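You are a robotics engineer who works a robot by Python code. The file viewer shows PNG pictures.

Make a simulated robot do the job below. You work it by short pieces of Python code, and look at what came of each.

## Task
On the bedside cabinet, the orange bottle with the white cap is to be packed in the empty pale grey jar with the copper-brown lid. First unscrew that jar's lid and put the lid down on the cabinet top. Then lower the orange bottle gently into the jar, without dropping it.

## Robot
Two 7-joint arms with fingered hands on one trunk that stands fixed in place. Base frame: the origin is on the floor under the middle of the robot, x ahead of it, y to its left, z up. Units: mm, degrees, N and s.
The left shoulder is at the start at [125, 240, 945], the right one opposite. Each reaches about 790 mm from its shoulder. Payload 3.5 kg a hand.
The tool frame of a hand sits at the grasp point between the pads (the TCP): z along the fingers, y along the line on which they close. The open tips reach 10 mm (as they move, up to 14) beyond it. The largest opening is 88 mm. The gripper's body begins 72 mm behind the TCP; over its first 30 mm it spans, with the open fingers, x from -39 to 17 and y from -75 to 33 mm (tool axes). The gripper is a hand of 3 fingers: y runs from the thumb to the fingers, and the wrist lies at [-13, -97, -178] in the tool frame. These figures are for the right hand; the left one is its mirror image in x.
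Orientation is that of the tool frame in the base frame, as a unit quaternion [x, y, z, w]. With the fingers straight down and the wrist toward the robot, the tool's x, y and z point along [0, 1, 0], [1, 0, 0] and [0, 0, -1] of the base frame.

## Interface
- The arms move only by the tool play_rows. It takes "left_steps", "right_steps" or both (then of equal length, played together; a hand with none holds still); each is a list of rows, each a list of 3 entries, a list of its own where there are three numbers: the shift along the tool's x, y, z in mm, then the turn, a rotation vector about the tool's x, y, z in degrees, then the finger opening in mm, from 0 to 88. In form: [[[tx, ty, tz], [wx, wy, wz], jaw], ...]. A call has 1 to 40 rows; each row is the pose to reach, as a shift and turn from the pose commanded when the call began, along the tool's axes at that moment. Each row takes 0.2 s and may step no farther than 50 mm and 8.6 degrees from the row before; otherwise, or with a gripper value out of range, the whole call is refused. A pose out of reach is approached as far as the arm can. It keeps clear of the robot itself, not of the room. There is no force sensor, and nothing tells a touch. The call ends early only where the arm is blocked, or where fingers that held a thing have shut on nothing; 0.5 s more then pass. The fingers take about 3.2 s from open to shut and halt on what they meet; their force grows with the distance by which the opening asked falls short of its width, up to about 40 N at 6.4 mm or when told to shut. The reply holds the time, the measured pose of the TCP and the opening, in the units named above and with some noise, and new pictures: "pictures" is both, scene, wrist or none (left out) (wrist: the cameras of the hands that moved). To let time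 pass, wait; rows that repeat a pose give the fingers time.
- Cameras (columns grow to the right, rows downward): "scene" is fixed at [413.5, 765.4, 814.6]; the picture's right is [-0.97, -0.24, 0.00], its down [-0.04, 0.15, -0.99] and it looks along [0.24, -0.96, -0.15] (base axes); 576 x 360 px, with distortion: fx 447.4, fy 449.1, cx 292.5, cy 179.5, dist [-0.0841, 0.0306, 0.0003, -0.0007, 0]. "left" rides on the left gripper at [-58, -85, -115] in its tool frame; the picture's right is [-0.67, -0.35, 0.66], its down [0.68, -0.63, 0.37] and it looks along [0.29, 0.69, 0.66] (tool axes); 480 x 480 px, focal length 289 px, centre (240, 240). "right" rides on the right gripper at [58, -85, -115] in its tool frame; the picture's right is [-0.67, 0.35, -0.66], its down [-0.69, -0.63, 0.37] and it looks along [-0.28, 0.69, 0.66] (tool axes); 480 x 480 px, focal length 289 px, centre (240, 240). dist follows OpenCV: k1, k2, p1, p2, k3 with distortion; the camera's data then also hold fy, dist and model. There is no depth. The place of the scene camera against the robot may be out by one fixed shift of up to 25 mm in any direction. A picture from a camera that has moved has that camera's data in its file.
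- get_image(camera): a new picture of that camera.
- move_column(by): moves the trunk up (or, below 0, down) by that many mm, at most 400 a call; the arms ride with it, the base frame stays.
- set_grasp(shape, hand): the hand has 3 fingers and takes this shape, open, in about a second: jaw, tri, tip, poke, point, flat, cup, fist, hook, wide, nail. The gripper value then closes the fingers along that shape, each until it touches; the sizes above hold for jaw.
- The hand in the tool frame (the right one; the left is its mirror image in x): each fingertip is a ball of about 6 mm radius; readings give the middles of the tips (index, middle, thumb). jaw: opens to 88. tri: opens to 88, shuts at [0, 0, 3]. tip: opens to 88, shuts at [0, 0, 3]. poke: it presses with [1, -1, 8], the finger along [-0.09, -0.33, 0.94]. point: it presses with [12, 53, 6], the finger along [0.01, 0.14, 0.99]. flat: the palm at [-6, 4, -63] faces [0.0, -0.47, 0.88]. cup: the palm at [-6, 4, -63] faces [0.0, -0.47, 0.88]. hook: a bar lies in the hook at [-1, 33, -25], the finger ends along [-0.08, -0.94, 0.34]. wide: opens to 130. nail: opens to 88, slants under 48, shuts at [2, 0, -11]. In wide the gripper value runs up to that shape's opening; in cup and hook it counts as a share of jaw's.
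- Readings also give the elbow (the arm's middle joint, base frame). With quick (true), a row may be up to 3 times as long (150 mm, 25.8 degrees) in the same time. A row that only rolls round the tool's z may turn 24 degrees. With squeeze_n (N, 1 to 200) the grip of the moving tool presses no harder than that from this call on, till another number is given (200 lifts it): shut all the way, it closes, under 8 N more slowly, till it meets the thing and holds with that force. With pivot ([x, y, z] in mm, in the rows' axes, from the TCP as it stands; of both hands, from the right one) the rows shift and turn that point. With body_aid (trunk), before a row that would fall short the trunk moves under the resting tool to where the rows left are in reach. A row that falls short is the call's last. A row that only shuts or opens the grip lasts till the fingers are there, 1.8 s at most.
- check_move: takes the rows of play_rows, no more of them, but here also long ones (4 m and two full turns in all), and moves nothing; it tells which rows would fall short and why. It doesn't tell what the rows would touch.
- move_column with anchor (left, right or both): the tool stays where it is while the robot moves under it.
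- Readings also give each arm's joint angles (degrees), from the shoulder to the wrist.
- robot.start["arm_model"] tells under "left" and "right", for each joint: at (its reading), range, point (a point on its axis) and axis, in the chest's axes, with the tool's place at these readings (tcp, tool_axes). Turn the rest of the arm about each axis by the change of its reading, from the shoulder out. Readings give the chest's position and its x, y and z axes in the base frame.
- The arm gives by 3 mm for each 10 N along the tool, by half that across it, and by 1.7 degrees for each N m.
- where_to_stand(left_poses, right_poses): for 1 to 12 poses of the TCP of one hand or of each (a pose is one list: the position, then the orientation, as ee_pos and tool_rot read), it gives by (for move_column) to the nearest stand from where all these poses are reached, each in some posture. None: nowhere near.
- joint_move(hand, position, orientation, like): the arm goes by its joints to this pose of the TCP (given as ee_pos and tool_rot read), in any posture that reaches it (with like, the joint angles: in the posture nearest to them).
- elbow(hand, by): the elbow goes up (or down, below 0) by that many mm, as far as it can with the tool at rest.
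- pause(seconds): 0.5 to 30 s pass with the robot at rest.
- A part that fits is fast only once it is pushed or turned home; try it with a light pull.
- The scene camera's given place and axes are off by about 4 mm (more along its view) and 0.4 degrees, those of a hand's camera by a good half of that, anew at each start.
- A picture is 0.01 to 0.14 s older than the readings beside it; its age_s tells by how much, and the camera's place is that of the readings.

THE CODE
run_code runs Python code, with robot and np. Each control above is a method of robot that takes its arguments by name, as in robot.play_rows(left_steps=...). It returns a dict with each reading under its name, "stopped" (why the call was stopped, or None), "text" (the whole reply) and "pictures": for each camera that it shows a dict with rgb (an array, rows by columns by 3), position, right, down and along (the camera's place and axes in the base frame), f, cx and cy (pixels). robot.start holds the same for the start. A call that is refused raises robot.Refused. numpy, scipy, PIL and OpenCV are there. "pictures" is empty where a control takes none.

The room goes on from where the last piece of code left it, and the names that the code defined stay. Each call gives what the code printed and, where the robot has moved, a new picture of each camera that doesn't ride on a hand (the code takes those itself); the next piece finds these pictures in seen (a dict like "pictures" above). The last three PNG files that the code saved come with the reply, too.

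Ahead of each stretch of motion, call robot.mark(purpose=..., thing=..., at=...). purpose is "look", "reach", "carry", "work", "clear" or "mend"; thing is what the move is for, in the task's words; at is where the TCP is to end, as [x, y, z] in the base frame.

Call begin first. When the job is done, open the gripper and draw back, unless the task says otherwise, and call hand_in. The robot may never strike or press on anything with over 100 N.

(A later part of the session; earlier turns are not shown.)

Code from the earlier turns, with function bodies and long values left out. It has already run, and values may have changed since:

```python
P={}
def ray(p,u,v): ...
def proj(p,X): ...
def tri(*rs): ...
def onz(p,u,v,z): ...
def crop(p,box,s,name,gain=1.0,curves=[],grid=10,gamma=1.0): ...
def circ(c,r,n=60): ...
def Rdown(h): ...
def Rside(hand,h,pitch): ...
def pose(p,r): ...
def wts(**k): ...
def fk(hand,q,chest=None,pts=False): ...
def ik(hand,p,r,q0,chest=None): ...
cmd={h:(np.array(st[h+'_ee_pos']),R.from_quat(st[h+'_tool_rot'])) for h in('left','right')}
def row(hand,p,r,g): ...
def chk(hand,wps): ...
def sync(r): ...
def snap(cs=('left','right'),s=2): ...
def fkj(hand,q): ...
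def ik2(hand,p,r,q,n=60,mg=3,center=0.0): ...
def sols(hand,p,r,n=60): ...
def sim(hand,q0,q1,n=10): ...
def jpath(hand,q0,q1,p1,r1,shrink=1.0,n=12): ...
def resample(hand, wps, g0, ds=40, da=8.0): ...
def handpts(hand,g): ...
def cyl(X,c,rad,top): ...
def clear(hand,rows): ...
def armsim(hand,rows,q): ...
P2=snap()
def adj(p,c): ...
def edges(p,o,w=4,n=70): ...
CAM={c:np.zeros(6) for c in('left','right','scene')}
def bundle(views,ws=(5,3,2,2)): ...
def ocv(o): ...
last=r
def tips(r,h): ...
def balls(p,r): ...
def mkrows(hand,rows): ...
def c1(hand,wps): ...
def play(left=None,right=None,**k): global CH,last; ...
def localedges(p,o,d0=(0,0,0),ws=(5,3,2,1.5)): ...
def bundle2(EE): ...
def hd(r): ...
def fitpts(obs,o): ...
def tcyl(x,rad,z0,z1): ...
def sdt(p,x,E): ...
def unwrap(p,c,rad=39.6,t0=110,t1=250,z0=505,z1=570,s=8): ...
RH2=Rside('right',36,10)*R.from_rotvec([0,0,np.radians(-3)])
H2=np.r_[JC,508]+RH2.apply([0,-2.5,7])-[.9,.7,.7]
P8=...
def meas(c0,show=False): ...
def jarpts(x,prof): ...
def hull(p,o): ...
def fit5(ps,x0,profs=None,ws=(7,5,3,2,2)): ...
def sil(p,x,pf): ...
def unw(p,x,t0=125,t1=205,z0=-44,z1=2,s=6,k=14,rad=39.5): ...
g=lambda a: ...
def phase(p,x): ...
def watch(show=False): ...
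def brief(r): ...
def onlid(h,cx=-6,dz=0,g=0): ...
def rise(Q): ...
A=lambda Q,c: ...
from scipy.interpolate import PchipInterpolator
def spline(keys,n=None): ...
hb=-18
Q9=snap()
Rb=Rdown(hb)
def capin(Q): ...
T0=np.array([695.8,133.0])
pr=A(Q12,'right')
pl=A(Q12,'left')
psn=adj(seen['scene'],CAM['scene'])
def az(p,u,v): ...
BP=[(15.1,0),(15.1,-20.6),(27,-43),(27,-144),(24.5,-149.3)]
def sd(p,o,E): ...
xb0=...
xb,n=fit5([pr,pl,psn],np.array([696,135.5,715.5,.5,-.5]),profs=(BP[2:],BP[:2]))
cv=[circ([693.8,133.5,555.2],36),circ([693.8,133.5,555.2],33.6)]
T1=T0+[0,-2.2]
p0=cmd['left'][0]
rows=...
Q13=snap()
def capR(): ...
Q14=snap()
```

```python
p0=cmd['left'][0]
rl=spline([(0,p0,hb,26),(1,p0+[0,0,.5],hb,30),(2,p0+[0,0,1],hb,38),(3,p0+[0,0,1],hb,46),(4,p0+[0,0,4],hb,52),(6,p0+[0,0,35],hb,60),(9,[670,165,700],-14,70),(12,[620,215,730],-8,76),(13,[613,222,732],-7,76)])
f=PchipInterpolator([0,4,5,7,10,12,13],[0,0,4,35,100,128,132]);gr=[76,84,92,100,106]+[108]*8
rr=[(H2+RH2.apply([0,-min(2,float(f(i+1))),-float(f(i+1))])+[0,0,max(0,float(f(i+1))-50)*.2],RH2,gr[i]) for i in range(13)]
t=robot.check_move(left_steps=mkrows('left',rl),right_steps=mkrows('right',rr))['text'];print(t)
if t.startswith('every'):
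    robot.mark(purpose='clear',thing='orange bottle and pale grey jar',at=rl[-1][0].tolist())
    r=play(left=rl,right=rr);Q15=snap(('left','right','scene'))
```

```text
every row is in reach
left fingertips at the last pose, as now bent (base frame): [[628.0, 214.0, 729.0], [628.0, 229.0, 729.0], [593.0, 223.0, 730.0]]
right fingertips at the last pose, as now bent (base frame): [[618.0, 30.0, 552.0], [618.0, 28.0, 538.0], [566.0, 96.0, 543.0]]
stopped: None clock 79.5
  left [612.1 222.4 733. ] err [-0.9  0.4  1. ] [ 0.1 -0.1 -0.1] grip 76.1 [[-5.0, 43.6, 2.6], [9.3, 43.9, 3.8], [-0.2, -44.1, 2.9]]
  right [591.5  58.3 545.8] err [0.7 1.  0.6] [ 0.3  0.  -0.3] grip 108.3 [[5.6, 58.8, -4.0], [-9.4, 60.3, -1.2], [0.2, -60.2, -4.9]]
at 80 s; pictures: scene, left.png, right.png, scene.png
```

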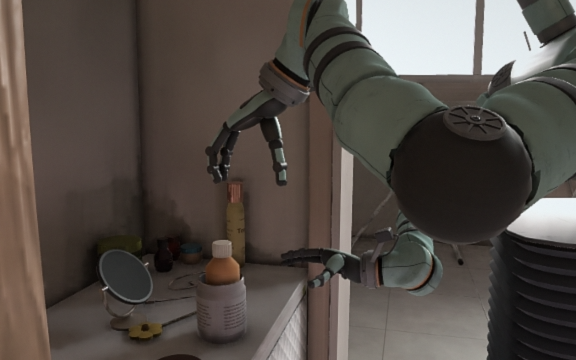

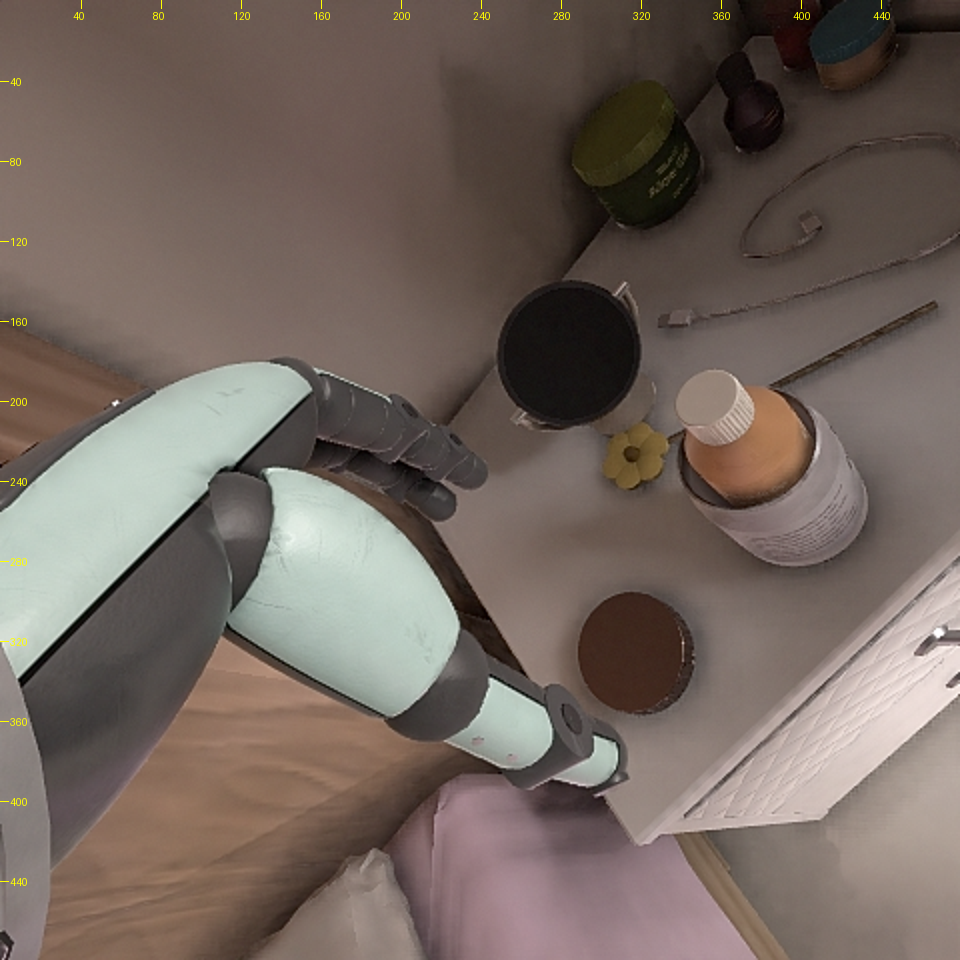

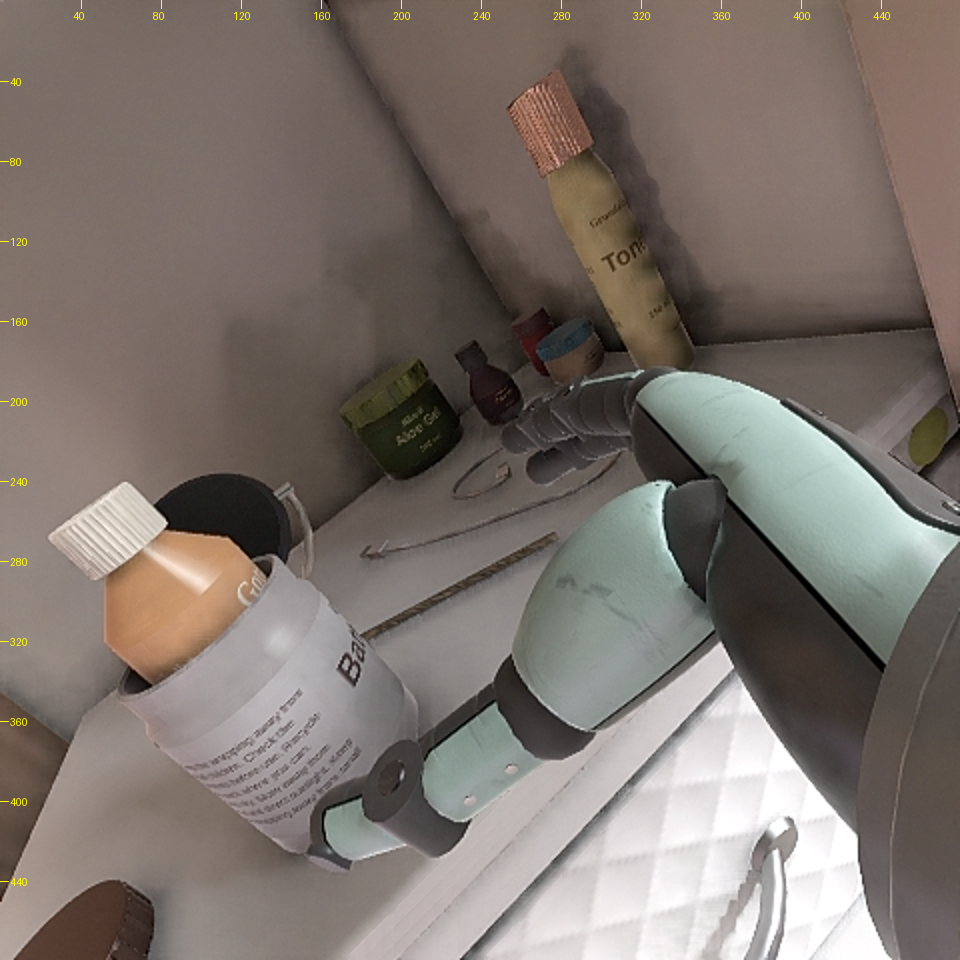

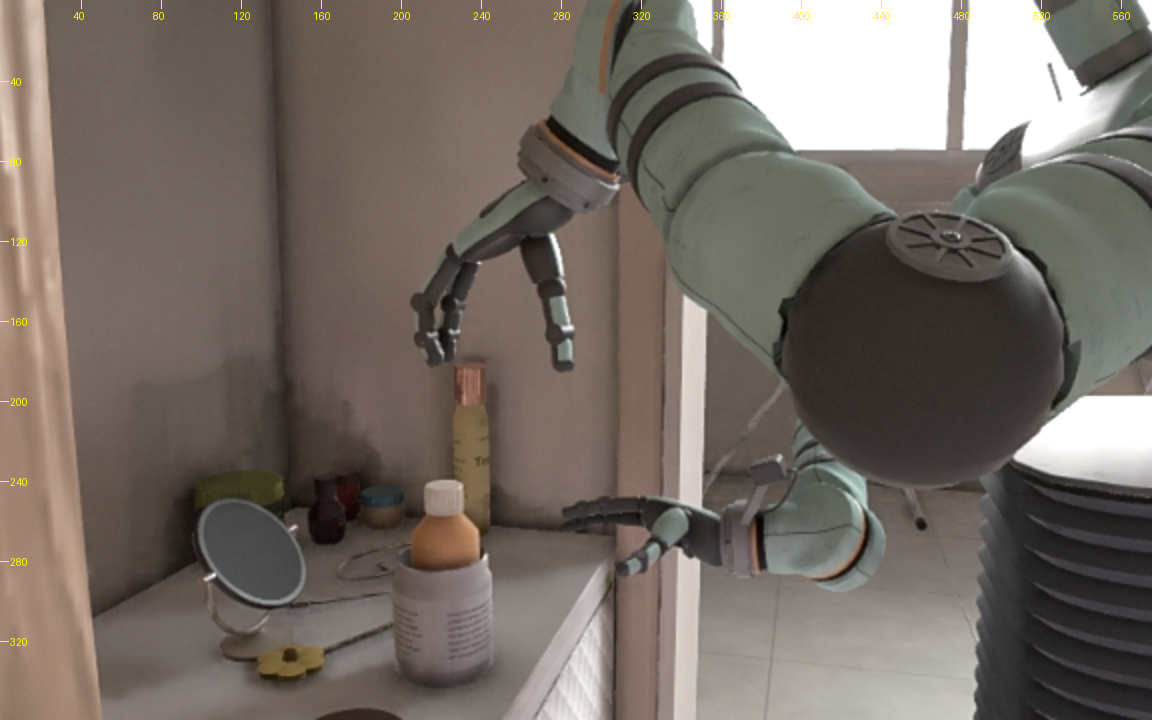

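Request:
hand_in()

```text
Handed in.
```

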